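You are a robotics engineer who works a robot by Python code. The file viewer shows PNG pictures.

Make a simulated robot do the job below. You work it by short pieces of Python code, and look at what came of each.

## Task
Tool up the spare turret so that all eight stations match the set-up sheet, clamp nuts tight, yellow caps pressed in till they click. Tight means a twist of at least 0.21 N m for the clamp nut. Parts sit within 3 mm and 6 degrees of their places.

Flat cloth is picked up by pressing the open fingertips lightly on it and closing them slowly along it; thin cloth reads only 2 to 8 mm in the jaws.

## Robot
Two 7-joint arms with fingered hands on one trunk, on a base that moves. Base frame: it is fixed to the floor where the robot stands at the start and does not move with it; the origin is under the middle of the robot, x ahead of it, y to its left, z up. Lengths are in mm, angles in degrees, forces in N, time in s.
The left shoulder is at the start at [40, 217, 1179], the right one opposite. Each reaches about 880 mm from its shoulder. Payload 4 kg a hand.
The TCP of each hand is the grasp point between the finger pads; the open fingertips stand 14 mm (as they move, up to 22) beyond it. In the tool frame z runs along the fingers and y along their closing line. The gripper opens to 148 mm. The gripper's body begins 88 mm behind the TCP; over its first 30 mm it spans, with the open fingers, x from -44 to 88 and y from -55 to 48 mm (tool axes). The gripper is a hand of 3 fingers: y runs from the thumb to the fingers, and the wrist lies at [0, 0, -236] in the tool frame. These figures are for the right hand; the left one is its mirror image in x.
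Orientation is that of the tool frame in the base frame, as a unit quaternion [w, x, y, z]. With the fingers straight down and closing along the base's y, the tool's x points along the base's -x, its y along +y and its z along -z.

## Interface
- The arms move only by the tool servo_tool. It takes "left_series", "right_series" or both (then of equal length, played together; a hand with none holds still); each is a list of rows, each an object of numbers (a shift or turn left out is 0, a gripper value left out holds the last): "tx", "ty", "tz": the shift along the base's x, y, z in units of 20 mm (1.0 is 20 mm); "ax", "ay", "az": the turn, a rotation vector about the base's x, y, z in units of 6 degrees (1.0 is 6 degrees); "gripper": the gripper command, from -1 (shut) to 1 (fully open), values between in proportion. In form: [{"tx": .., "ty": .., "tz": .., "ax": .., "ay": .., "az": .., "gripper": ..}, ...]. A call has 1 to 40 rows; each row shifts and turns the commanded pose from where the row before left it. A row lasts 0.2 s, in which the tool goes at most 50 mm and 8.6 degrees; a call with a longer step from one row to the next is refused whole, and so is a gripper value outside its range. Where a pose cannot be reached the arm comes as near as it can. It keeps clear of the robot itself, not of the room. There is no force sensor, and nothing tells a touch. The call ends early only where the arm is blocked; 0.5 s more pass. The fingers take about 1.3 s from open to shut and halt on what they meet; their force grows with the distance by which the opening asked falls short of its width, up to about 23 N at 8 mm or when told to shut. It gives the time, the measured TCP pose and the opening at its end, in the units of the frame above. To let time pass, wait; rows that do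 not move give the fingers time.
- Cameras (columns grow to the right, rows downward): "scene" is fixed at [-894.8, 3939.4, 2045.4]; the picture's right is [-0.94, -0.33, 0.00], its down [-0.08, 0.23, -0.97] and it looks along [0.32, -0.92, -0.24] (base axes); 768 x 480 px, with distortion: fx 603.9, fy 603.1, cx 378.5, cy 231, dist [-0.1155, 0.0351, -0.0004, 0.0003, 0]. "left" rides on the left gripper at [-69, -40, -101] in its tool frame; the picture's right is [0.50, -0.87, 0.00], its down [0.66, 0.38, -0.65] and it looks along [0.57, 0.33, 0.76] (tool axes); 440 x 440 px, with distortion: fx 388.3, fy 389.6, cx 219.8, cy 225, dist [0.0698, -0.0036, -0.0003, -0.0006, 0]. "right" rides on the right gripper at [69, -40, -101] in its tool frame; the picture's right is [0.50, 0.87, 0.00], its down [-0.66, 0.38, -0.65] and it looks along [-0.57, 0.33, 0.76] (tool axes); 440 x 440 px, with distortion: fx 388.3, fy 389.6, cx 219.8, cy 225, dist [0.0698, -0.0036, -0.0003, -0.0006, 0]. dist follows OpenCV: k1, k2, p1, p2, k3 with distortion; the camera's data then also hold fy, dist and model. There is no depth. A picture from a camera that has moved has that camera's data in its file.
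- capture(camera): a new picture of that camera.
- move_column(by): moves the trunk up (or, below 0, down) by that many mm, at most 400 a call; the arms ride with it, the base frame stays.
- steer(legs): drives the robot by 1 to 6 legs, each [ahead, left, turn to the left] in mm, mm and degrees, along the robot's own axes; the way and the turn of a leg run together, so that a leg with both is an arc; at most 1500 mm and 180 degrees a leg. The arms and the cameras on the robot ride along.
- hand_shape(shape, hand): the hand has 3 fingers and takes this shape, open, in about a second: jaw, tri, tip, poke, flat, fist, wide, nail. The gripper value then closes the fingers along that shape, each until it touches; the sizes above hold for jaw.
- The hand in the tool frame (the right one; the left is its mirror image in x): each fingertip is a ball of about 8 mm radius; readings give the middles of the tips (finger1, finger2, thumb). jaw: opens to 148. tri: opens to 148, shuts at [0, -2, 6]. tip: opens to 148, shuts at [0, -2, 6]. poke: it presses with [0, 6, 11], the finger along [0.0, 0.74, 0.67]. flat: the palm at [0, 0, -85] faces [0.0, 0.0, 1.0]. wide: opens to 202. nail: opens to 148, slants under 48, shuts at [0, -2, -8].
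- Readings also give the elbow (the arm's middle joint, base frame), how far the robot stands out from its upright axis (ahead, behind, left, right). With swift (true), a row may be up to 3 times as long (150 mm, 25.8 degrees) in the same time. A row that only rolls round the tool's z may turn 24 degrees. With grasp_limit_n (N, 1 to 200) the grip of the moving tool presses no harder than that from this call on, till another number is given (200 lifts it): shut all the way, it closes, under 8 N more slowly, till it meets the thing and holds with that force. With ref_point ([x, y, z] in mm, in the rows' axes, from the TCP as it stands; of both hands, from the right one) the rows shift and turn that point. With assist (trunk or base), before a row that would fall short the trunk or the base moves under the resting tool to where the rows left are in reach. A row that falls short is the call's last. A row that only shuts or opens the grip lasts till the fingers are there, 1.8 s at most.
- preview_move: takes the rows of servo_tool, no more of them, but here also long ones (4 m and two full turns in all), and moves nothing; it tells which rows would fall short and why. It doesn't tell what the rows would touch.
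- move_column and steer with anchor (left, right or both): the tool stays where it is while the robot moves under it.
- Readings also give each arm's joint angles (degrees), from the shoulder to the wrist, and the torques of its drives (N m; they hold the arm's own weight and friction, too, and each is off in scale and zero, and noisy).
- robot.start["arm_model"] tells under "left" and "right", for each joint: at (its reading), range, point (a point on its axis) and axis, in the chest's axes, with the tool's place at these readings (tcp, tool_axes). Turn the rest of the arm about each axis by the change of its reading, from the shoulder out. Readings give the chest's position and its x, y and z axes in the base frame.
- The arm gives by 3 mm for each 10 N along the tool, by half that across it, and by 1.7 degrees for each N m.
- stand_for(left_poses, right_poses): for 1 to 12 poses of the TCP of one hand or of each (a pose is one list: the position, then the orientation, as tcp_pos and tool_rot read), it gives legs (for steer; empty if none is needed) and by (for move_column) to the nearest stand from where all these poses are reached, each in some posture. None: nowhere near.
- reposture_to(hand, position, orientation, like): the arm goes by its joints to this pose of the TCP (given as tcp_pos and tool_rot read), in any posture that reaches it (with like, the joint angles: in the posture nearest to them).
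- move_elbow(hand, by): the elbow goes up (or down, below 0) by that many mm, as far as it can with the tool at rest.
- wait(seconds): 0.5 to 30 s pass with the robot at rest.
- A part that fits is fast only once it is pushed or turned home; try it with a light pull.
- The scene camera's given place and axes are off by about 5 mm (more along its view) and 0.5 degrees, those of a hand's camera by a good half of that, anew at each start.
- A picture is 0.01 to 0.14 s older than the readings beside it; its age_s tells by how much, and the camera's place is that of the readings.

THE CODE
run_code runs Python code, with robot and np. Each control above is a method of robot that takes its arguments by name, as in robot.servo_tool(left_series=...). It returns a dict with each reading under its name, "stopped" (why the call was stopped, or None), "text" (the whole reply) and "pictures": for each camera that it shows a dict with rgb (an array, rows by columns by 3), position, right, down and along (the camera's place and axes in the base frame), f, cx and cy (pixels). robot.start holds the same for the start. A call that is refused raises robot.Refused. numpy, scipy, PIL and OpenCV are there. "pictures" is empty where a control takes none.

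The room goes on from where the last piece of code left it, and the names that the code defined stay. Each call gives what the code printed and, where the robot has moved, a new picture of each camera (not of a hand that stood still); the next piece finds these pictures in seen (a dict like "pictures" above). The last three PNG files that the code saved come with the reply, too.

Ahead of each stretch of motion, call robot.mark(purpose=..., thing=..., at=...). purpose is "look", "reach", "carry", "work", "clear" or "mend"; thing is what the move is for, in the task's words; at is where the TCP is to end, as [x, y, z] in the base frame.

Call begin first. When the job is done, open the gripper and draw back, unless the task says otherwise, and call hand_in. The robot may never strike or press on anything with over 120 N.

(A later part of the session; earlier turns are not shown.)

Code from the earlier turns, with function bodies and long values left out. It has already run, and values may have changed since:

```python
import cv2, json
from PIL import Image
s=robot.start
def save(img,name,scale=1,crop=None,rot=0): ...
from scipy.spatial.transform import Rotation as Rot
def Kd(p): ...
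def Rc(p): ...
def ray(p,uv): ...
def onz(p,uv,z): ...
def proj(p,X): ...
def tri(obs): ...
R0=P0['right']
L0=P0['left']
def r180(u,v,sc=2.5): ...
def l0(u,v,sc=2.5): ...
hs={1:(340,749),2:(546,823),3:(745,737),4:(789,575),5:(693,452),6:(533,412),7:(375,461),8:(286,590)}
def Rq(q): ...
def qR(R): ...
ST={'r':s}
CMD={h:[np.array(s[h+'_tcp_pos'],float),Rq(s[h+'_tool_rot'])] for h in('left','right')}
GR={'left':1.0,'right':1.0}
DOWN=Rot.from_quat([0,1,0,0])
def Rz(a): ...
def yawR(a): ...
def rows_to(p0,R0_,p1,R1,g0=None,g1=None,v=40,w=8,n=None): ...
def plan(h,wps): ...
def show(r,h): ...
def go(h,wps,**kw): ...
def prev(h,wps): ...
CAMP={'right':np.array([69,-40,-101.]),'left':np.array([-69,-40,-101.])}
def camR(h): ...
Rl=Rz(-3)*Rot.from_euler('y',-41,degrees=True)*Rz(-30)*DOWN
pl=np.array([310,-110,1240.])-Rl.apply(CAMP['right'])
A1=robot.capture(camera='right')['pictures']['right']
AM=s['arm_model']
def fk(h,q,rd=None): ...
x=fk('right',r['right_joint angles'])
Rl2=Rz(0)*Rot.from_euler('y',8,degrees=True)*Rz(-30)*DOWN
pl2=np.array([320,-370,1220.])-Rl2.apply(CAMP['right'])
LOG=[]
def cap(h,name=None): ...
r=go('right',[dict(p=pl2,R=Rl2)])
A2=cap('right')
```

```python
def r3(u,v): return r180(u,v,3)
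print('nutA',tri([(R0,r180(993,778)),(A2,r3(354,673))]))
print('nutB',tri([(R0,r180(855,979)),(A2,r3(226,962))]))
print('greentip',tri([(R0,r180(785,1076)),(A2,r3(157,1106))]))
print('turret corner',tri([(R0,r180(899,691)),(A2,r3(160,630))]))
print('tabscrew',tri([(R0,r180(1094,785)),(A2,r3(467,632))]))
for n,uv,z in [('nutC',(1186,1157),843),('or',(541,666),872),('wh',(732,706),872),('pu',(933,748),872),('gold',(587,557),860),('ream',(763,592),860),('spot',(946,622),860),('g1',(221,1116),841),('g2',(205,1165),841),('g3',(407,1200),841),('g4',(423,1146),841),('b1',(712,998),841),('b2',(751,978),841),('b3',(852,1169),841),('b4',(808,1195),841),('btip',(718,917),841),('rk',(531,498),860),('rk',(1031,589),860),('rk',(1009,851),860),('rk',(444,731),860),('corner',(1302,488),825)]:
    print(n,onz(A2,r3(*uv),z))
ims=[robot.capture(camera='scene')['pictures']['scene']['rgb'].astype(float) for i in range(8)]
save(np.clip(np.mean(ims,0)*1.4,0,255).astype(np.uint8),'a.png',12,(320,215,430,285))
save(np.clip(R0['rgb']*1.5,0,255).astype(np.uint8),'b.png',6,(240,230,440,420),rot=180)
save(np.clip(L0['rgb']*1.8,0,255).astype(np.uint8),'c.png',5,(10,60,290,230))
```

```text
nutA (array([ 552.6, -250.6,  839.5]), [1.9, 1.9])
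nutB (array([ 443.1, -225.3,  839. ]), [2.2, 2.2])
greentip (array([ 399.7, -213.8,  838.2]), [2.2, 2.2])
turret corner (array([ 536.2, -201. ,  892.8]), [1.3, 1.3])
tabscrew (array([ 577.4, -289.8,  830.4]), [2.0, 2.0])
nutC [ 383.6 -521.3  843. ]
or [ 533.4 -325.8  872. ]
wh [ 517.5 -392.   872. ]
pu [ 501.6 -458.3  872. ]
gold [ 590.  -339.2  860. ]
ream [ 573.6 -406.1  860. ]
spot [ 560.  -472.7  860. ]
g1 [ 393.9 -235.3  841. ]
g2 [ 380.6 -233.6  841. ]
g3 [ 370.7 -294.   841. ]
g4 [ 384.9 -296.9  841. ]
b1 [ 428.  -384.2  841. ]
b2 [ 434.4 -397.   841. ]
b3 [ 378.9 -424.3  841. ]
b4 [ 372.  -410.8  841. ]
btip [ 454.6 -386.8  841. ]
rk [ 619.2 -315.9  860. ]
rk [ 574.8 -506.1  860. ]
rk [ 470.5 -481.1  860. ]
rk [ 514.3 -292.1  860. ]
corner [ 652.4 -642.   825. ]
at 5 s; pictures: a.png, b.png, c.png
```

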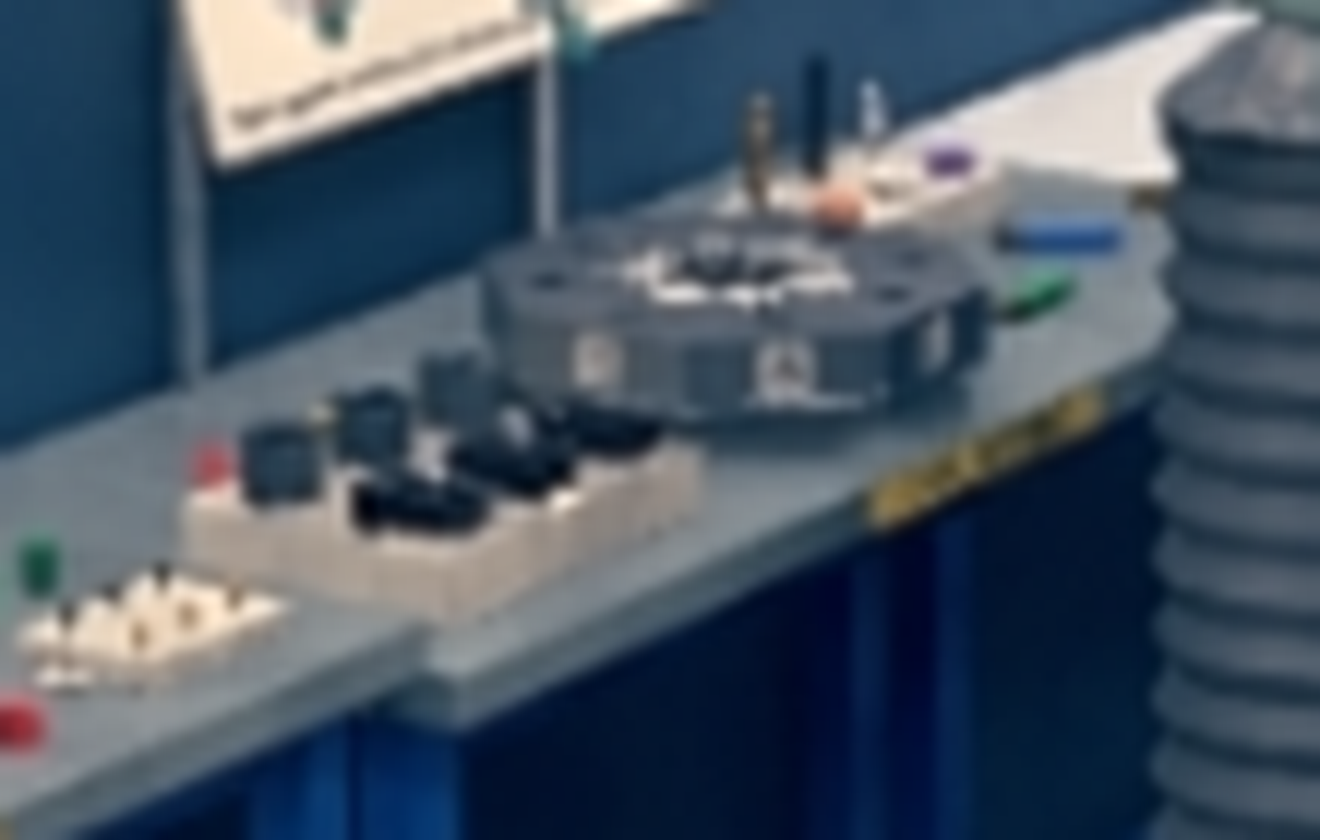

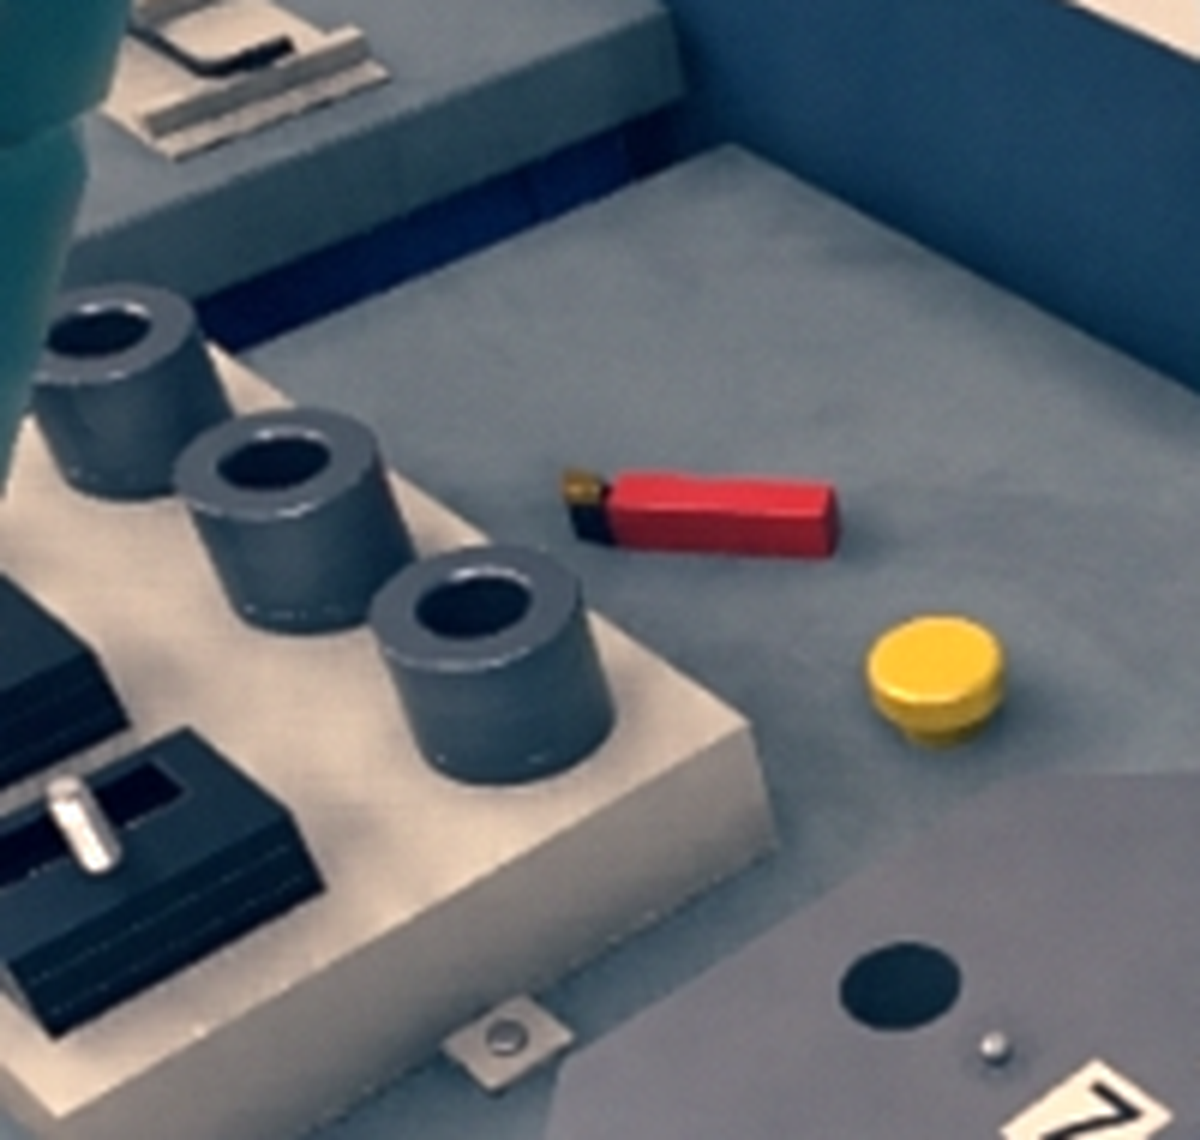

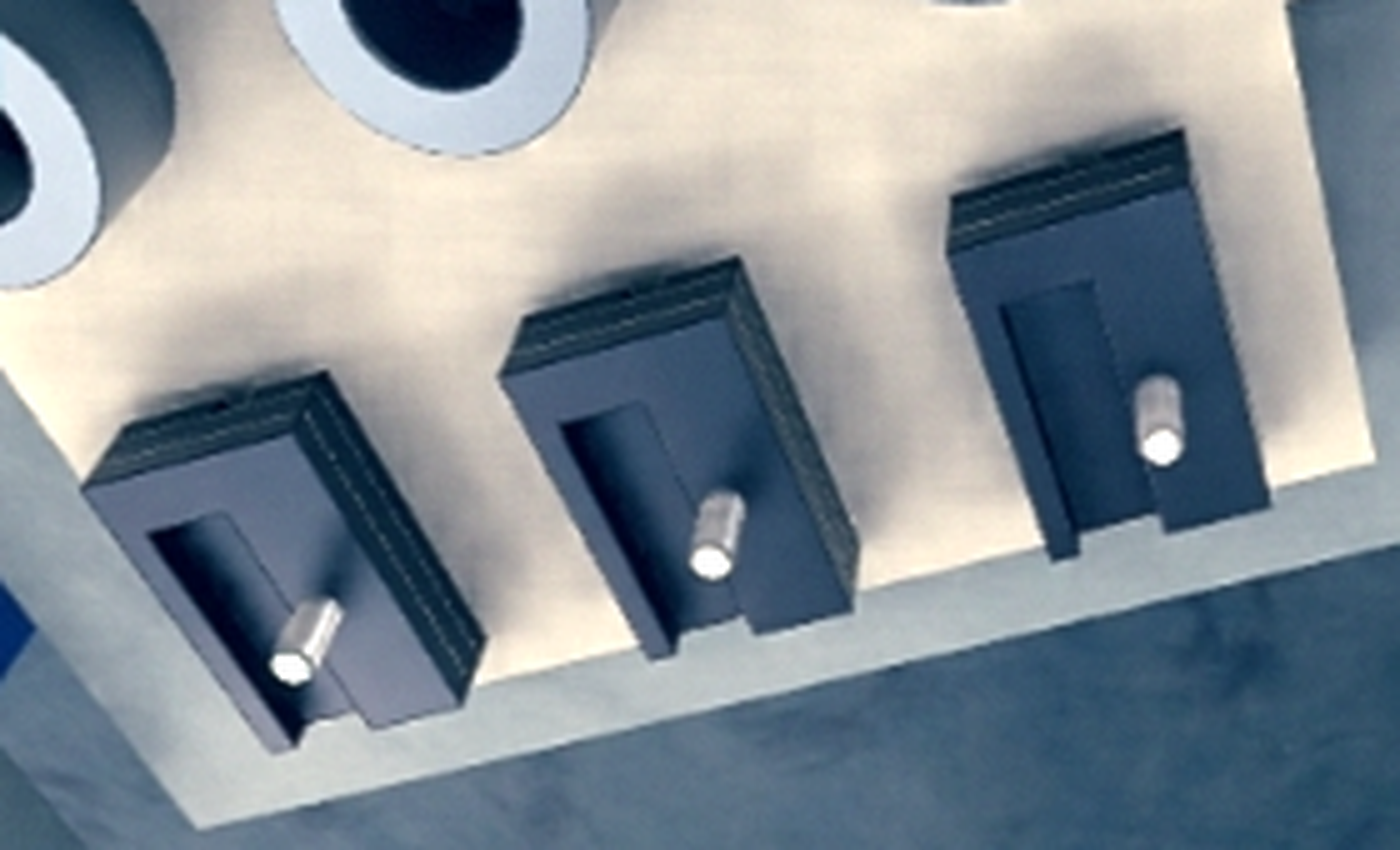

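```python
def lc(u,v): return (10+u/5-.5,60+v/5-.5)
def rb(u,v): return (440-u/6-.5,420-v/6-.5)
def height(p,uvb,uvt,zb):
    B=onz(p,uvb,zb); o,v=ray(p,uvt); t=((B-o)[:2]@v[:2])/(v[:2]@v[:2]); return B,o+v*t
print(tri([(L0,lc(948,257)),(R0,rb(190,729))]),tri([(L0,lc(1190,185)),(R0,rb(293,815))]),tri([(L0,lc(1183,127)),(R0,rb(324,886))]))
print(tri([(L0,lc(1001,305)),(R0,rb(158,756))]),tri([(L0,lc(1094,281)),(R0,rb(184,789))]))
print('studtop',tri([(L0,lc(1160,445)),(R0,rb(63,787))]),'studbase',tri([(L0,lc(1157,393)),(R0,rb(99,858))]))
print('rackcorner',tri([(L0,lc(1376,463)),(R0,rb(60,1115))]))
for a,b in [((1183,127),(1190,185)),((738,256),(726,317)),((524,316),(499,377)),((326,371),(293,434)),((860,548),(853,610)),((487,637),(462,706))]:
    print(height(L0,lc(*a),lc(*b),861))
U=np.array([np.cos(np.radians(-13.3)),np.sin(np.radians(-13.3)),0]);V=np.array([-U[1],U[0],0]);Z=np.array([0,0,1.])
for nm,pts in [('b1',[(948,257),(1190,185),(1270,505),(1166,535),(1080,556),(1056,563),(1001,305),(1094,281),(1157,393)]),('b2',[(499,377),(726,317),(853,610),(755,636),(675,655),(651,661),(562,424),(645,402),(724,506)]),('b3',[(82,490),(293,434),(462,706),(369,731),(297,748),(275,755),(149,535),(228,511),(322,614)])]:
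    print(nm)
    for uv in pts:
        X=onz(L0,lc(*uv),883);print('  ',X,round(X@U,1),round(X@V,1))
# round block
for uv in [(424,58),(590,72),(512,151),(461,60),(553,63),(505,10),(508,114)]:
    print(onz(L0,l0(*uv),900))
```

```text
(array([530. , 255.5, 886.8]), [0.7, 0.7]) (array([520.3, 214.3, 886.3]), [0.7, 0.7]) (array([520.8, 214.3, 864.7]), [0.1, 0.1])
(array([518.6, 251.9, 888.4]), [0.5, 0.5]) (array([513.6, 236.7, 888.7]), [0.7, 0.7])
studtop (array([489.7, 237.2, 906.2]), [0.3, 0.3]) studbase (array([489.2, 237.2, 887. ]), [0.2, 0.2])
rackcorner (array([442.9, 211.4, 863.2]), [0.7, 0.7])
(array([519.4, 214.8, 861. ]), array([519.4, 214.9, 885.5]))
(array([539.2, 296.5, 861. ]), array([538.6, 296.1, 884.7]))
(array([549.3, 338.2, 861. ]), array([549.1, 338.1, 884.3]))
(array([558.9, 378.2, 861. ]), array([558.5, 378. , 884.2]))
(array([475.9, 312. , 861. ]), array([475.7, 311.9, 883.2]))
(array([496.6, 392.9, 861. ]), array([496.5, 392.9, 884.9]))
b1
   [528.1 257.1 883. ] 454.8 371.7
   [518.4 215.3 883. ] 455.0 328.7
   [456.  230.3 883. ] 390.8 329.0
   [460.  250.4 883. ] 390.1 349.5
   [464.2 267.  883. ] 390.3 366.6
   [465.1 271.8 883. ] 390.1 371.5
   [516.  253.7 883. ] 443.8 365.6
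   [511.7 237.4 883. ] 443.4 348.8
   [487.4 237.9 883. ] 419.6 343.6
b2
   [548.7 338.8 883. ] 456.0 456.0
   [538.1 296.8 883. ] 455.4 412.6
   [475.6 312.  883. ] 391.1 413.0
   [480.2 332.3 883. ] 390.8 433.9
   [484.3 348.9 883. ] 391.1 451.0
   [485.5 354.  883. ] 391.1 456.2
   [535.9 335.2 883. ] 444.4 449.5
   [532.  319.3 883. ] 444.3 433.1
   [507.4 319.9 883. ] 420.2 428.0
b3
   [568.3 420.7 883. ] 456.3 540.1
   [558.1 378.8 883. ] 456.0 497.0
   [495.6 394.2 883. ] 391.6 497.7
   [500. 415. 883.] 391.2 518.9
   [504.  430.8 883. ] 391.4 535.2
   [504.8 436.  883. ] 391.0 540.4
   [555.5 417.6 883. ] 444.5 534.1
   [552.1 401.  883. ] 445.1 517.2
   [526.3 402.5 883. ] 419.6 512.8
[598.9 236.6 900. ]
[572.8 198.  900. ]
[565.8 228.1 900. ]
[593.4 227.9 900. ]
[579.9 205.9 900. ]
[597.4 210.8 900. ]
[575.  223.8 900. ]
at 5 s; pictures: none, as the robot has not moved
```

```python
def uv_(X): return np.array([X@U,X@V,X[2]])
for n,o in [('top.',[(R0,r180(1076,270)),(A1,r3(877,1176))]),('top. 2',[(A2,r3(92,62)),(A1,r3(877,1176))]),('8bl',[(R0,r180(880,90)),(A1,r3(589,1034))]),('8tr',[(R0,r180(964,35)),(A1,r3(659,966))]),('up.',[(A2,r3(503,127)),(A1,r3(1313,1232))]),('stop,',[(R0,r180(694,116)),(A1,r3(353,1132))])]:
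    X,e=tri(o);print(n,X,uv_(X),e)
```

```text
top. [ 654.3 -196.  1015.6] [ 681.8  -40.2 1015.6] [2.0, 2.0]
top. 2 [ 659.7 -197.1 1010.4] [ 687.3  -40.  1010.4] [0.5, 0.5]
8bl [ 685.6 -103.8 1049.3] [ 691.1   56.7 1049.3] [1.7, 1.7]
8tr [ 685.1 -127.9 1073.4] [ 696.2   33.1 1073.4] [2.2, 2.2]
up. [ 631.  -321.8 1010. ] [ 688.1 -168.  1010. ] [1.0, 1.0]
stop, [ 694.1  -23.  1014.9] [ 680.8  137.3 1014.9] [3.9, 3.9]
at 5 s; pictures: none, as the robot has not moved
```

```python
def W(u,v,z): return u*U+v*V+z*Z
for p_,h in((R0,'right'),(L0,'left')):
    q=dict(p_);q.update(h=h,cmd=[np.array(s[h+'_tcp_pos']),Rq(s[h+'_tool_rot'])],tcp=np.array(s[h+'_tcp_pos']),rot=Rq(s[h+'_tool_rot']),tips=np.array(s[h+'_fingertips']),J=s[h+'_joint angles']);LOG.append(q)
# sheet corners
def onsheet(p,uv):
    o,v=ray(p,uv); n=U-0.18*Z; t=(n@(W(685,0,1012)-o))/(n@v); return uv_(o+v*t)
print(onsheet(A2,r3(603,200)),onsheet(R0,r180(410,35)),onsheet(A1,r3(0,1146)),onsheet(A1,r3(1000,228)))
robot.mark(purpose='reach',thing='round block in the rack',at=[578,208,1101])
r=robot.steer(legs=[[57,65,-13.3]],anchor='left');ST['r']=r
print(r['text'])
```

```text
[ 682.2 -199.   996.7] [682.5 332.1 997.9] [681.6 275.9 993.3] [ 739.5  -72.5 1315.1]
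t: 8.0
left_tcp_pos: [578.3, 208.9, 1101.0]
left_tool_rot: [0.003, 0.0, 1.0, 0.001]
left_gripper_width: 147.8
left_shape: jaw
left_fingertips: [[-70.9, 40.5, 6.2], [70.3, 40.7, 6.2], [0.1, -81.8, 5.1]]
left_joint angles: [118.4, 48.5, -101.0, 103.2, -109.7, 118.0, -62.6]
left_joint torques: [13.76, -4.4, 6.1, -1.25, 0.04, -0.11, 0.02]
left_elbow: [438.8, 452.2, 1301.5]
right_tcp_pos: [355.9, -388.8, 1107.0]
right_tool_rot: [-0.068, 0.365, 0.928, -0.009]
right_gripper_width: 148.1
right_shape: jaw
right_fingertips: [[71.2, 41.0, 6.5], [-71.0, 41.1, 5.1], [0.1, -82.0, 5.8]]
right_joint angles: [116.5, 64.7, -93.6, 107.4, -124.4, 144.7, 108.9]
right_joint torques: [12.02, -6.31, 5.24, -2.07, 0.19, -0.02, -0.07]
right_elbow: [143.6, -508.2, 1259.2]
trunk travel left (down, up): [-350.0, 156.0]
robot x, y, heading: [64.8, 57.0, -13.2]
stands out: [568.0, 276.0, 542.0, 604.0]
chest position: [68.9, 55.7, 1177.9]
chest axes: [[0.9736, -0.2282, -0.0038], [0.2282, 0.9736, 0.0007], [0.0036, -0.0016, 1.0]]
at 8 s; pictures: scene, right
```

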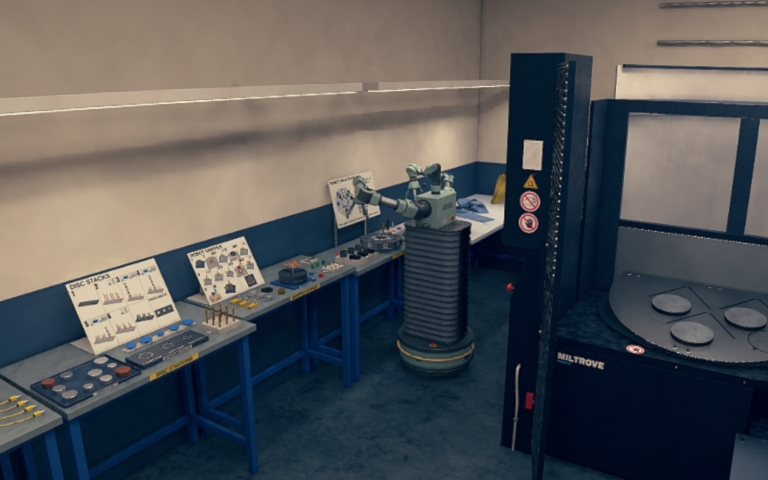

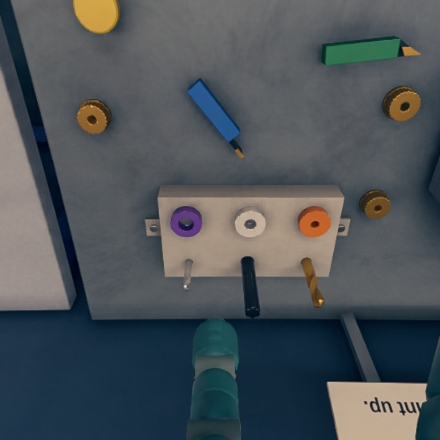

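```python
for h in CMD: CMD[h]=[np.array(r[h+'_tcp_pos'],float),Rq(r[h+'_tool_rot'])]
A3=cap('right')
print('cap2',uv_(onz(A3,(96,12),848)))
def gw(w): return float(np.clip(2*w/148-1,-1,1))
def go2(wl,wr,**kw):
    a,pl_,Rl_,gl=plan('left',wl); b,pr_,Rr_,gr=plan('right',wr)
    n=max(len(a),len(b)); z=dict(tx=0.)
    a+= [dict(z)]*(n-len(a)); b+=[dict(z)]*(n-len(b))
    for i in range(0,n,40):
        r=robot.servo_tool(left_series=a[i:i+40],right_series=b[i:i+40],**kw)
        if r['stopped']: break
    ST['r']=r; CMD['left']=[pl_,Rl_]; CMD['right']=[pr_,Rr_]; GR['left']=gl; GR['right']=gr
    show(r,'left');show(r,'right')
    if r['stopped']:
        print(r['text'])
        for h in CMD: CMD[h]=[np.array(r[h+'_tcp_pos']),Rq(r[h+'_tool_rot'])]
    return r
def camlook(h,cpos,az,el):
    a0=30 if h=='right' else 150
    R=Rz(az)*Rot.from_euler('y',-(el+49.1),degrees=True)*Rz(-a0)*DOWN
    return np.array(cpos)-R.apply(CAMP[h]),R
pobs,Robs=camlook('right',W(480,-320,1100),73,-30)
print(uv_(pobs))
wl=[dict(p=[586.7,216.8,1060],R=yawR(85)),dict(p=[586.7,216.8,1010],R=yawR(170))]
wr=[dict(p=pobs,R=Robs)]
_=prev('left',wl);_=prev('right',wr)
```

```text
cap 4 right cam-in-read [  69.7  -39.9 -100.5] cam-in-cmd [  69.7  -39.9 -100.5]
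cap2 [ 402.  -397.1  848. ]
[ 486.9 -211.8 1030.7]
22 every row is in reach
left fingertips at the last pose, as now bent (base frame): [[510.0, 189.0, 1006.0], [650.0, 165.0, 1006.0], [601.0, 298.0, 1006.0]]
12 every row is in reach
right fingertips at the last pose, as now bent (base frame): [[348.0, -332.0, 1012.0], [449.0, -242.0, 1052.0], [483.0, -374.0, 1012.0]]
at 8 s; pictures: scene
```

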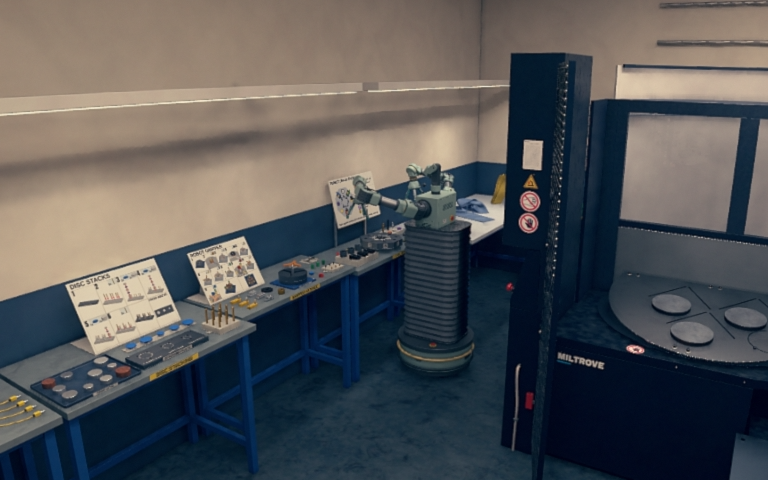

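```python
robot.mark(purpose='reach',thing='round block in the rack',at=[587,217,890])
r=go2([dict(p=[586.7,216.8,1060],R=yawR(95),n=12)],wr)
B1=cap('left');B1r=cap('right')
r=go('left',[dict(p=[586.7,216.8,1010],R=yawR(170))])
B2=cap('left');B2r=cap('right')
save(B1['rgb'],'a.png',2.5,rot=180);save(B2['rgb'],'b.png',2.5,rot=180);save(B2r['rgb'],'c.png',2.5,rot=180)
```

```text
left t 12.0 pos [ 585.9  217.4 1060.1] err [-0.8  0.6  0.1] roterr [ 0.1  0.3 -0.1] w 147.8 stop None
   J [106.6, 50.9, -91.3, 104.6, -119.1, 122.1, 30.6] T [15.11, -2.59, 6.82, -0.52, -0.05, 0.0, 0.07]
right t 12.0 pos [ 425.5 -318.4 1030.3] err [ 0.4 -0.3 -0.4] roterr [-0.1  0.1  0.1] w 148.1 stop None
   J [95.6, 65.5, -82.6, 111.1, -103.9, 103.9, 48.3] T [13.22, -1.42, 5.95, -1.07, 0.26, -0.18, -0.05]
cap 5 left cam-in-read [ -70.5  -37.7 -102.9] cam-in-cmd [ -70.8  -37.6 -103. ]
cap 6 right cam-in-read [ 69.1 -37.1 -99.4] cam-in-cmd [ 68.7 -37.7 -99.3]
left t 14.6 pos [ 586.   218.8 1011.2] err [-0.7  2.   1.2] roterr [ 0.2 -0.1  0.1] w 147.8 stop None
   J [92.5, 51.5, -80.3, 107.5, -129.6, 125.6, 105.5] T [13.67, -0.7, 7.35, 0.74, -0.17, -0.14, 0.08]
cap 7 left cam-in-read [ -69.8  -38.7 -101.2] cam-in-cmd [ -71.1  -40.  -102.4]
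cap 8 right cam-in-read [ 69.1 -37.2 -99.4] cam-in-cmd [ 68.7 -37.7 -99.3]
at 15 s; pictures: scene, right, left, a.png, b.png, c.png
```

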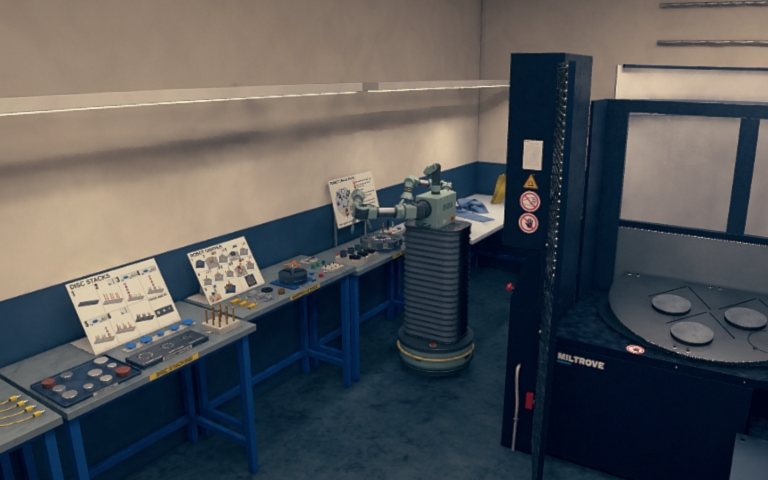

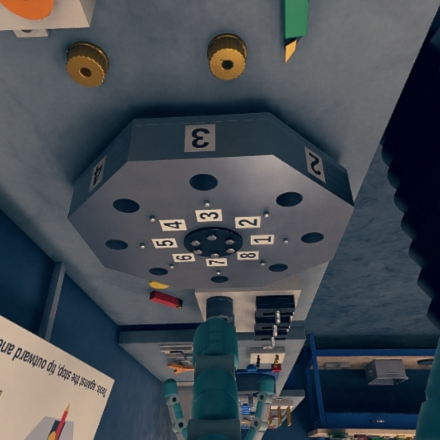

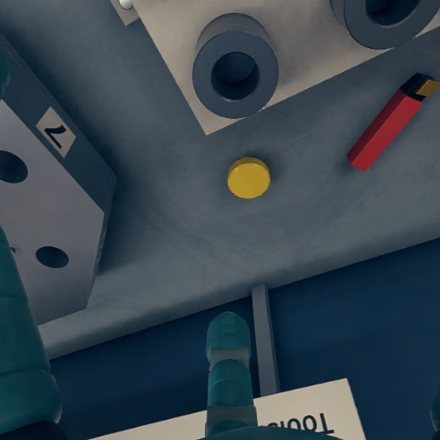

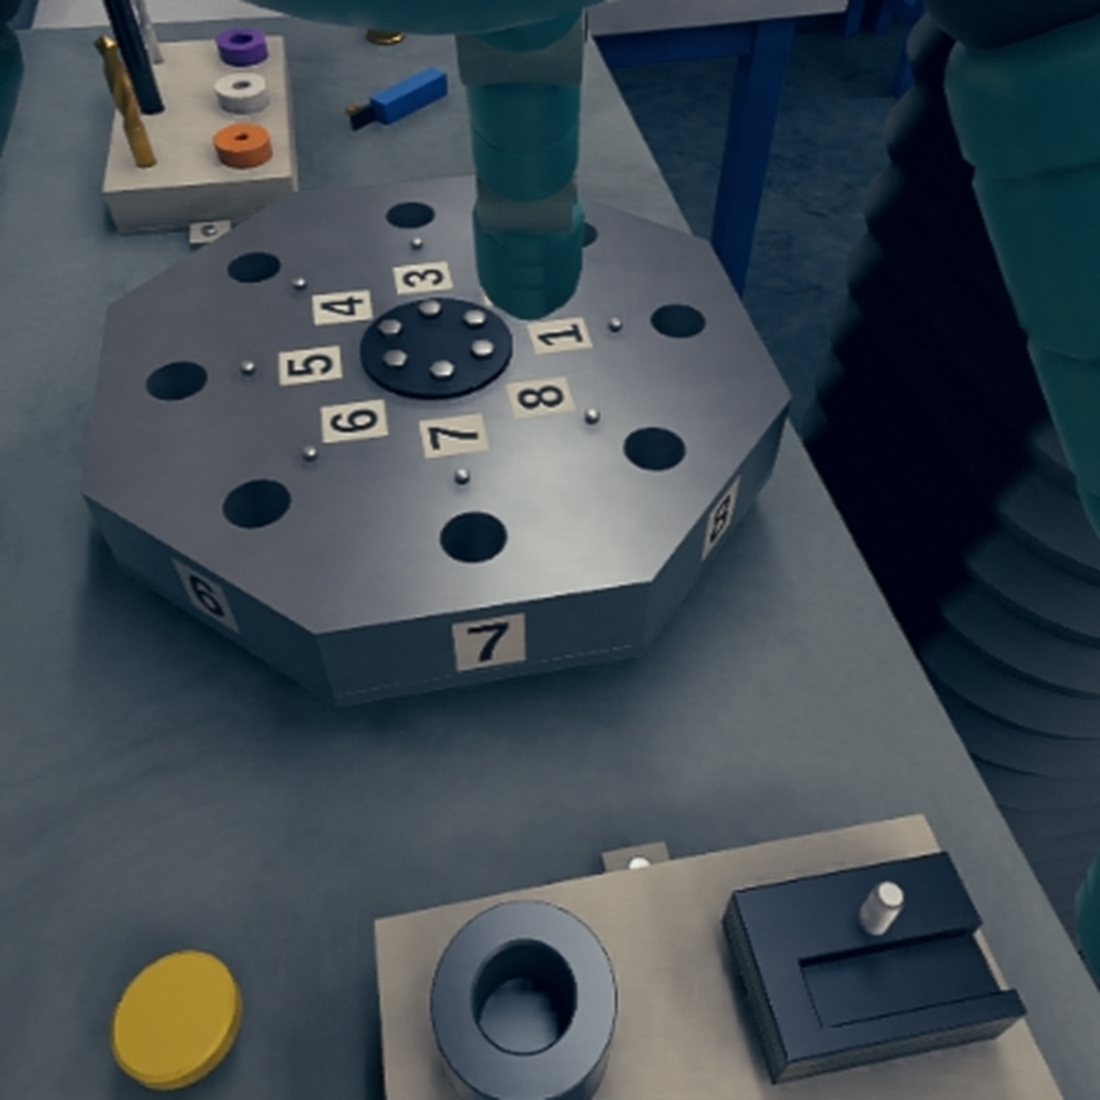

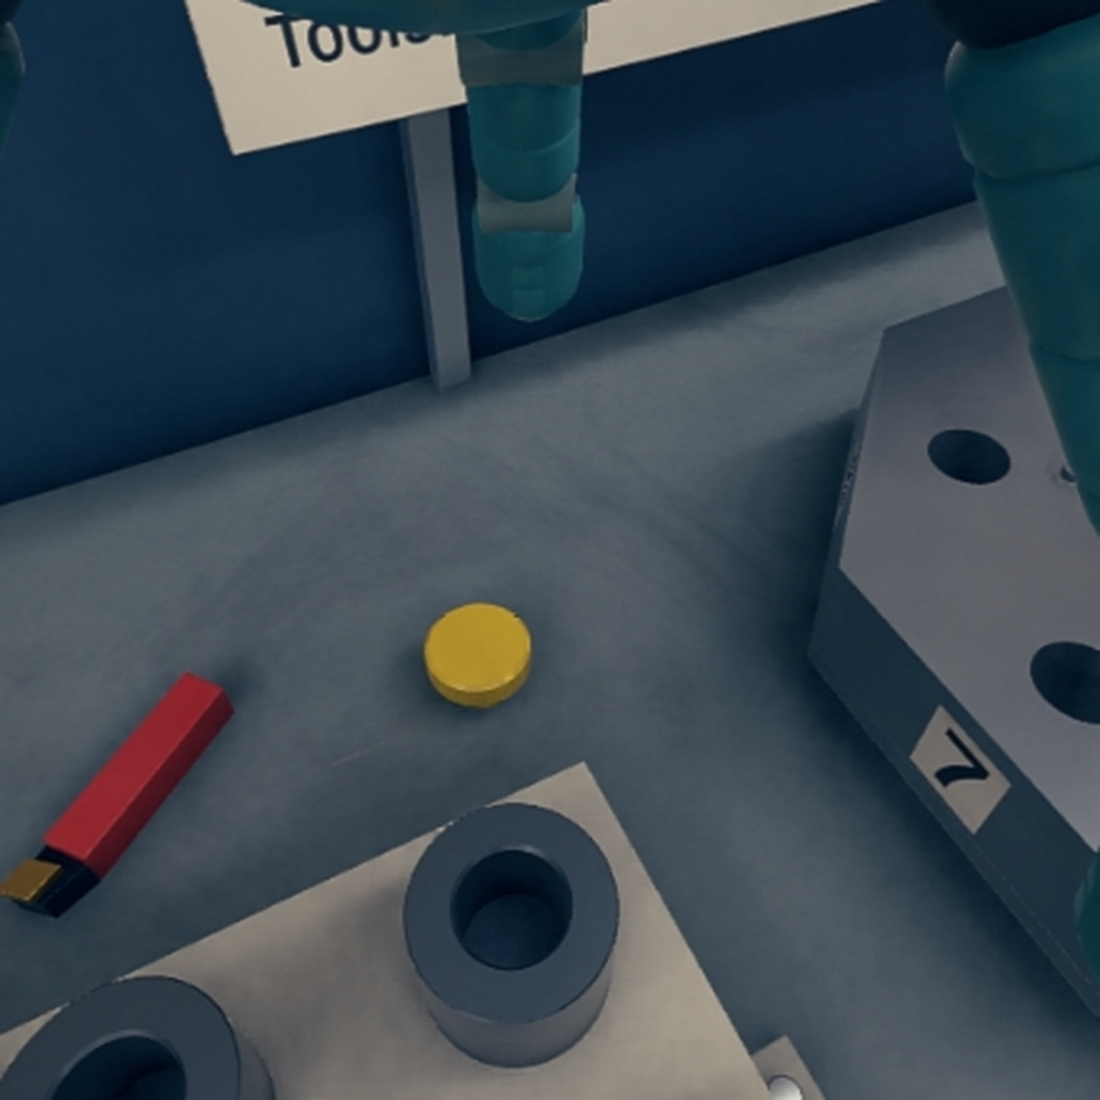

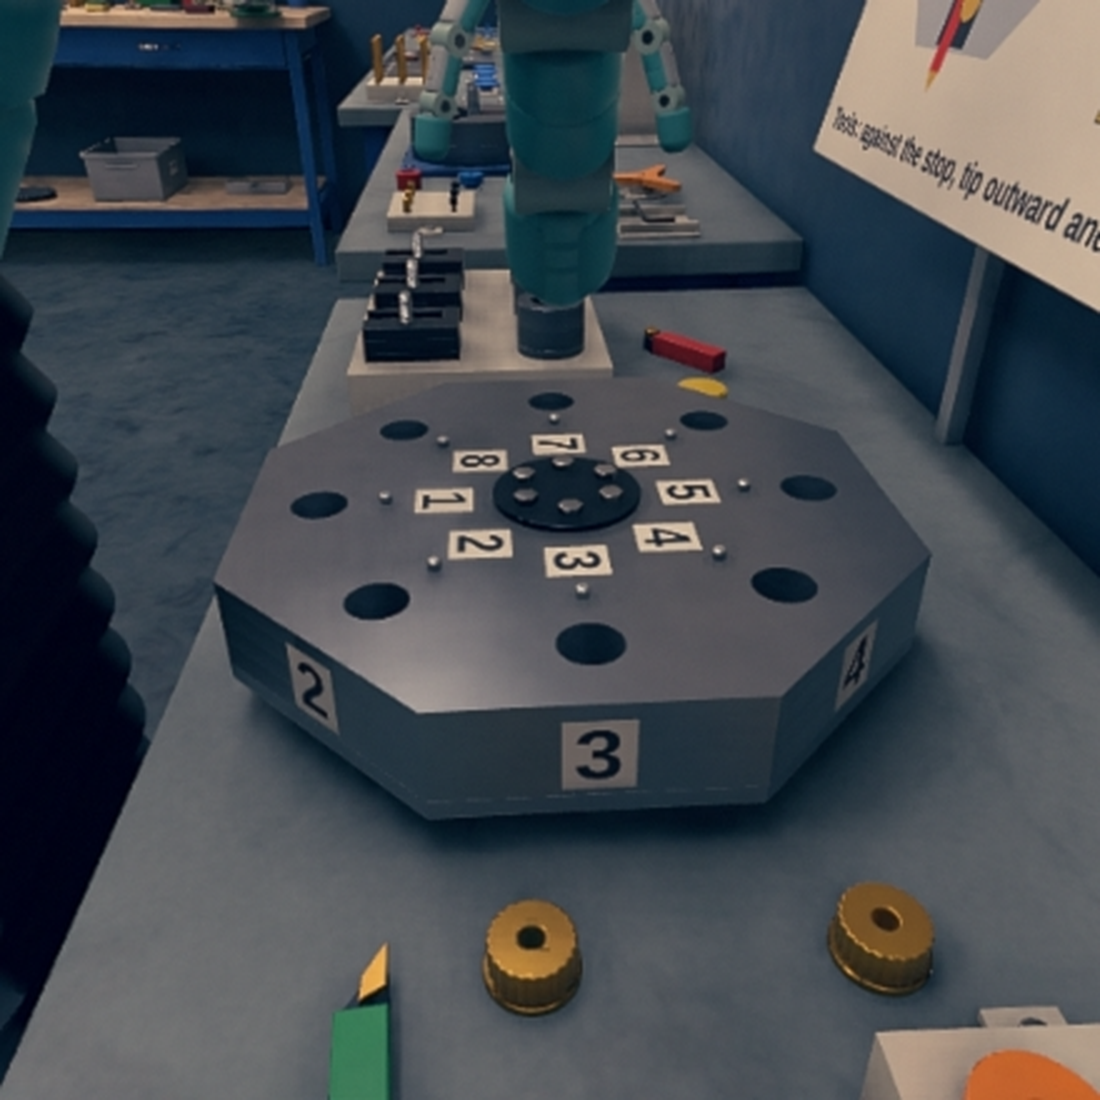

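```python
from scipy.optimize import least_squares
from scipy.ndimage import map_coordinates, gaussian_filter
def circ3(c,r,n=48,a0=0,a1=360,ax=None):
    a=np.radians(np.linspace(a0,a1,n,endpoint=(a1-a0)<360))
    P_=np.stack([np.cos(a),np.sin(a),0*a],1)*r
    if ax is not None: P_=ax.apply(P_)
    return np.array(c,float)+P_
def edges(p,pts,nrm,sr=4,sign=0,minmag=2.0):
    if 'f32' not in p: p['f32']=np.stack([gaussian_filter(np.sqrt(p['rgb'][...,k].astype(float))*16,0.6) for k in range(3)],-1)
    im=p['f32']; t=np.arange(-sr,sr+.01,.25); out=[]
    for q,n_ in zip(pts,nrm):
        xy=q+t[:,None]*n_
        if xy.min()<1 or xy.max()>438: out.append(None); continue
        pr=np.stack([map_coordinates(im[...,k],[xy[:,1],xy[:,0]],order=3,prefilter=False) for k in range(3)],1)
        g=np.gradient(pr,.25,axis=0); m=np.linalg.norm(g,axis=1)/np.sqrt(3)
        if sign: m=m*(np.sign(g.sum(1))==sign)
        i=int(np.argmax(m))
        if i==0 or i==len(t)-1 or m[i]<minmag: out.append(None); continue
        d=0.5*(m[i-1]-m[i+1])/(m[i-1]-2*m[i]+m[i+1]-1e-9)
        out.append(q+(t[i]+d*.25)*n_)
    return out
def onzs(p,uvs,z):
    K,d=Kd(p); n=cv2.undistortPoints(np.array(uvs,float).reshape(-1,1,2),K,d)[:,0]
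    v=np.c_[n,np.ones(len(n))]@Rc(p).T; o=np.array(p['position'],float)
    return o+v*((z-o[2])/v[:,2])[:,None]
def fitcirc(p,c,r,sr=4,sign=0,a0=0,a1=360,fixr=False,it=3,n=48):
    c=np.array(c,float)
    for k in range(it):
        pts=proj(p,circ3(c,r,n,a0,a1)); tg=proj(p,circ3(c,r,n,a0+1,a1+1))-pts
        nr=np.c_[tg[:,1],-tg[:,0]]; nr/=np.linalg.norm(nr,axis=1)[:,None]
        nr*=np.sign(((pts-proj(p,c))*nr).sum(1))[:,None]
        E=np.array([e for e in edges(p,pts,nr,sr if k==0 else min(sr,2),sign) if e is not None])
        if len(E)<6: return None
        X=onzs(p,E,c[2])[:,:2]
        f=lambda x:np.linalg.norm(X-x[:2],axis=1)-(r if fixr else x[2])
        x=least_squares(f,[c[0],c[1],r],loss='cauchy',f_scale=0.2).x
        res=f(x); c[:2]=x[:2]
        if not fixr:r=x[2]
    return dict(c=c,r=r,uv=proj(p,c)[0],E=E,res=float(np.median(abs(res))),n=len(E))
def draw(p,items,name,scale=3,crop=None,gain=1.0,rot=True,gamma=1.0):
    im=(255*np.clip(p['rgb']/255.*gain,0,1)**gamma).astype(np.uint8); x0,y0,x1,y1=crop or (0,0,im.shape[1],im.shape[0])
    im=np.array(Image.fromarray(im).crop((x0,y0,x1,y1)).resize((int((x1-x0)*scale),int((y1-y0)*scale)),Image.BICUBIC))
    for it in items:
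        kind,pts,col=it; q=((np.atleast_2d(pts)+.5-[x0,y0])*scale-.5)
        if kind=='p':
            for a in q: cv2.circle(im,(int(round(a[0])),int(round(a[1]))),2,col,-1)
        else: cv2.polylines(im,[np.round(q*8).astype(np.int32)],kind=='c',col,1,cv2.LINE_AA,3)
    if rot: im=im[::-1,::-1]
    if name: Image.fromarray(np.ascontiguousarray(im)).save(name)
    return im
OBS={}
def addc(name,i,uv,z,r,**kw):
    p=LOG[i]; f=fitcirc(p,onz(p,uv,z),r,**kw)
    if f is None: print('fail',name,i); return
    OBS[(name,i)]=(f['uv'],0.25); print(name,i,f['c'],round(f['r'],2),round(f['res'],2),f['n'])
    return f
for k,v in hs.items(): addc('h%d'%k,2,r180(*v),892,10.5,sign=1)
for k,v in {1:(678,321),3:(410,215),4:(254,267),5:(176,381),6:(256,503),7:(473,537),8:(654,448)}.items(): addc('h%d'%k,5,r180(*v),892,10.5,sign=1)
for k,v in {1:(318,505),2:(376,600),3:(591,644),4:(784,584),5:(809,487),6:(704,420),7:(551,401),8:(404,429)}.items(): addc('h%d'%k,8,r180(*v),892,10.5,sign=1)
addc('h6',7,r180(969,456),892,10.5,sign=1)
f=addc('rb1',7,r180(511,910),900,23);f=addc('rb1',5,r180(524,1000),900,23);f=addc('rb1',3,l0(507,62),900,23);f=addc('rb1',2,r180(198,301),900,23,sr=3)
f=addc('rb1i',7,r180(511,910),900,12.5,sign=1);f=addc('rb1i',5,r180(524,996),900,12.5,sign=1);f=addc('rb1i',3,l0(507,62),900,12.5,sign=1);f=addc('rb1i',2,r180(198,301),900,12.5,sr=3,sign=1)
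f=addc('rb2',3,l0(240,145),900,23);f=addc('rb2',2,r180(115,243),900,23,sr=3)
```

```text
h1 2 [405.3 -22.  892. ] 12.31 0.05 48
h2 2 [ 418.9 -105.9  892. ] 12.37 0.07 48
h3 2 [ 488.3 -155.6  892. ] 12.4 0.05 48
h4 2 [ 572.8 -141.9  892. ] 12.44 0.12 48
h5 2 [623.2 -72.7 892. ] 12.41 0.09 48
h6 2 [609.3  11.5 892. ] 12.32 0.1 48
h7 2 [539.7  61.2 892. ] 12.24 0.06 48
h8 2 [455.2  47.1 892. ] 12.26 0.05 48
h1 5 [410.6 -14.3 892. ] 12.1 0.05 48
h3 5 [ 491.5 -147.4  892. ] 11.93 0.07 48
h4 5 [ 574.8 -134.3  892. ] 12.05 0.06 48
h5 5 [624.5 -66.1 892. ] 12.17 0.04 48
h6 5 [611.6  17.2 892. ] 12.23 0.05 48
h7 5 [543.7  66.8 892. ] 12.11 0.04 48
h8 5 [460.5  53.9 892. ] 12.11 0.06 48
h1 8 [405.1 -23.3 892. ] 12.12 0.05 48
h2 8 [ 418.6 -107.1  892. ] 12.11 0.05 48
h3 8 [ 487.5 -156.2  892. ] 12.28 0.05 48
h4 8 [ 571.9 -141.8  892. ] 12.28 0.05 48
h5 8 [622.1 -72.1 892. ] 12.21 0.09 48
h6 8 [608.7  12.6 892. ] 12.07 0.05 48
h7 8 [539.1  61.5 892. ] 11.92 0.12 48
h8 8 [454.7  46.7 892. ] 12.04 0.08 48
h6 7 [610.   24.6 892. ] 12.13 0.05 48
rb1 7 [589.5 225.6 900. ] 23.23 0.07 47
rb1 5 [591.2 219.5 900. ] 23.22 0.21 42
rb1 3 [586.1 217.  900. ] 23.67 0.06 30
rb1 2 [585.9 215.9 900. ] 24.58 0.37 46
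rb1i 7 [589.1 226.  900. ] 12.65 0.1 47
rb1i 5 [591.3 220.  900. ] 13.4 0.07 40
rb1i 3 [586.1 217.1 900. ] 13.27 0.08 47
rb1i 2 [585.9 215.7 900. ] 11.77 0.19 48
rb2 3 [605.1 297.7 900. ] 23.12 0.14 48
rb2 2 [605.9 298.6 900. ] 24.15 0.35 46
at 15 s; pictures: none, as the robot has not moved
```

```python
def ap(name,i,uv,sg=0.6): OBS[(name,i)]=(np.array(uv,float),sg)
# turret top corners: c12 is between stations 1 and 2 ...
for n,v in {'c81':(181,712),'c12':(374,921),'c23':(722,908),'c34':(899,691),'c45':(834,477),'c56':(643,368),'c78':(235,490)}.items(): ap(n,2,r180(*v))
for n,v in {'c81':(791,399),'c12':(708,238),'c45':(108,304),'c56':(83,492),'c67':(317,633),'c78':(651,581)}.items(): ap(n,5,r180(*v))
for n,v in {'c12':(215,584),'c23':(416,714),'c34':(780,695),'c45':(931,554),'c56':(837,431),'c81':(275,448)}.items(): ap(n,8,r180(*v))
for n,v in {'c67':(839,567),'c56':(885,329)}.items(): ap(n,7,r180(*v))
ap('c78',3,l0(972,162)); ap('c34',1,r3(160,630)); ap('c45',1,r3(51,403))
# left rack corners
ap('lr_nr',3,lc(1376,463));ap('lr_nr',2,rb(60,1115));ap('lr_nr',5,r180(922,815));ap('lr_nr',8,r180(348,376))
ap('lr_fr',2,rb(747,722));ap('lr_fr',5,r180(375,920));ap('lr_fr',7,r180(584,762));ap('lr_fr',8,r180(611,370))
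ap('s1_rl',3,lc(948,257));ap('s1_rl',2,rb(190,729));ap('s1_rl',5,r180(784,1063))
ap('s1_rr',3,lc(1190,185));ap('s1_rr',2,rb(293,815));ap('s1_rr',5,r180(734,893))
ap('s1_fr',3,lc(1270,505));ap('s1_fr',5,r180(946,852))
ap('s1_fl',3,lc(1056,563));ap('s1_fl',5,r180(1026,1011))
ap('s1_stud',3,lc(1160,445));ap('s1_stud',2,rb(63,787));ap('s1_stud',5,r180(889,895))
ap('sheet_bl',2,r180(410,35));ap('sheet_bl',7,r180(234,155));ap('sheet_bl',8,r180(814,150))
ap('top.',2,r180(1076,270));ap('top.',0,r3(877,1176));ap('top.',1,r3(92,62));ap('up.',1,r3(503,127));ap('up.',0,r3(1313,1232))
ap('8bl',2,r180(880,90));ap('8bl',0,r3(589,1034));ap('8tr',2,r180(964,35));ap('8tr',0,r3(659,966))
ap('gtip',2,r180(785,1076));ap('gtip',1,r3(157,1106));ap('gtip',8,r180(386,943))
ap('rr_fl',1,r3(531,498));ap('rr_fl',5,r180(104,192));ap('rr_nl',1,r3(444,731));ap('rr_nl',8,r180(876,1032));ap('rr_nl',5,r180(293,178))
ap('rr_fr',1,r3(1031,589));ap('rr_nr',1,r3(1009,851));ap('rr_nr',5,r180(284,36))
for n,i,uv in [('nutA',2,r180(993,778)),('nutA',1,r3(354,673)),('nutA',8,r180(885,918)),('nutA',4,(377.5,208.5)),('nutB',2,r180(855,979)),('nutB',1,r3(226,962)),('nutB',8,r180(532,937)),('nutB',4,(404,105)),('nutC',1,r3(1186,1157)),('nutC',4,(91,119.5))]:
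    addc(n,i,uv,843,4.3,sign=1,sr=2.5,n=24)
for n,i,uv in [('or',1,r3(541,666)),('or',4,(315.5,222.5)),('or',5,r180(242,137)),('wh',1,r3(732,706)),('wh',4,(250,223)),('wh',5,r180(241,86)),('pu',1,r3(933,748)),('pu',4,(185.5,222.5)),('pu',5,r180(241,41))]:
    addc(n,i,uv,874,{'or':4,'wh':6,'pu':8}[n],sign=1,sr=2,n=24)
addc('cap1',2,r180(390,325),848,15.5);addc('cap1',5,r180(175,1013),848,15.5);addc('cap1',7,r180(478,647),848,15.5)
save(A3['rgb'],'a.png',3,rot=180)
```

```text
nutA 2 [ 551.9 -250.2  843. ] 3.76 0.12 24
nutA 1 [ 547.5 -252.6  843. ] 3.78 0.04 24
nutA 8 [ 551.  -253.6  843. ] 3.91 0.08 24
nutA 4 [ 545.9 -252.8  843. ] 3.62 0.13 24
nutB 2 [ 443.9 -224.9  843. ] 3.88 0.06 24
nutB 1 [ 439.5 -227.6  843. ] 4.07 0.05 24
nutB 8 [ 444.1 -229.2  843. ] 4.13 0.09 24
nutB 4 [ 438.2 -227.7  843. ] 3.96 0.05 24
nutC 1 [ 383.1 -521.1  843. ] 4.12 0.06 24
nutC 4 [ 382.  -520.9  843. ] 4.08 0.06 24
or 1 [ 531.8 -326.5  874. ] 3.91 0.08 24
or 4 [ 529.9 -326.3  874. ] 3.97 0.1 24
or 5 [ 545.7 -294.9  874. ] 3.36 0.13 24
wh 1 [ 516.3 -392.1  874. ] 6.03 0.07 24
wh 4 [ 514.4 -392.1  874. ] 5.92 0.06 24
wh 5 [ 530.3 -359.8  874. ] 5.06 0.19 24
pu 1 [ 500.5 -457.9  874. ] 8.16 0.1 24
pu 4 [ 499.  -457.8  874. ] 7.99 0.11 24
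pu 5 [ 514.1 -425.5  874. ] 6.89 0.15 24
cap1 2 [676.1 158.6 848. ] 17.81 0.29 48
cap1 5 [681.1 166.1 848. ] 17.39 0.08 46
cap1 7 [678.1 171.7 848. ] 17.27 0.07 47
at 15 s; pictures: a.png
```

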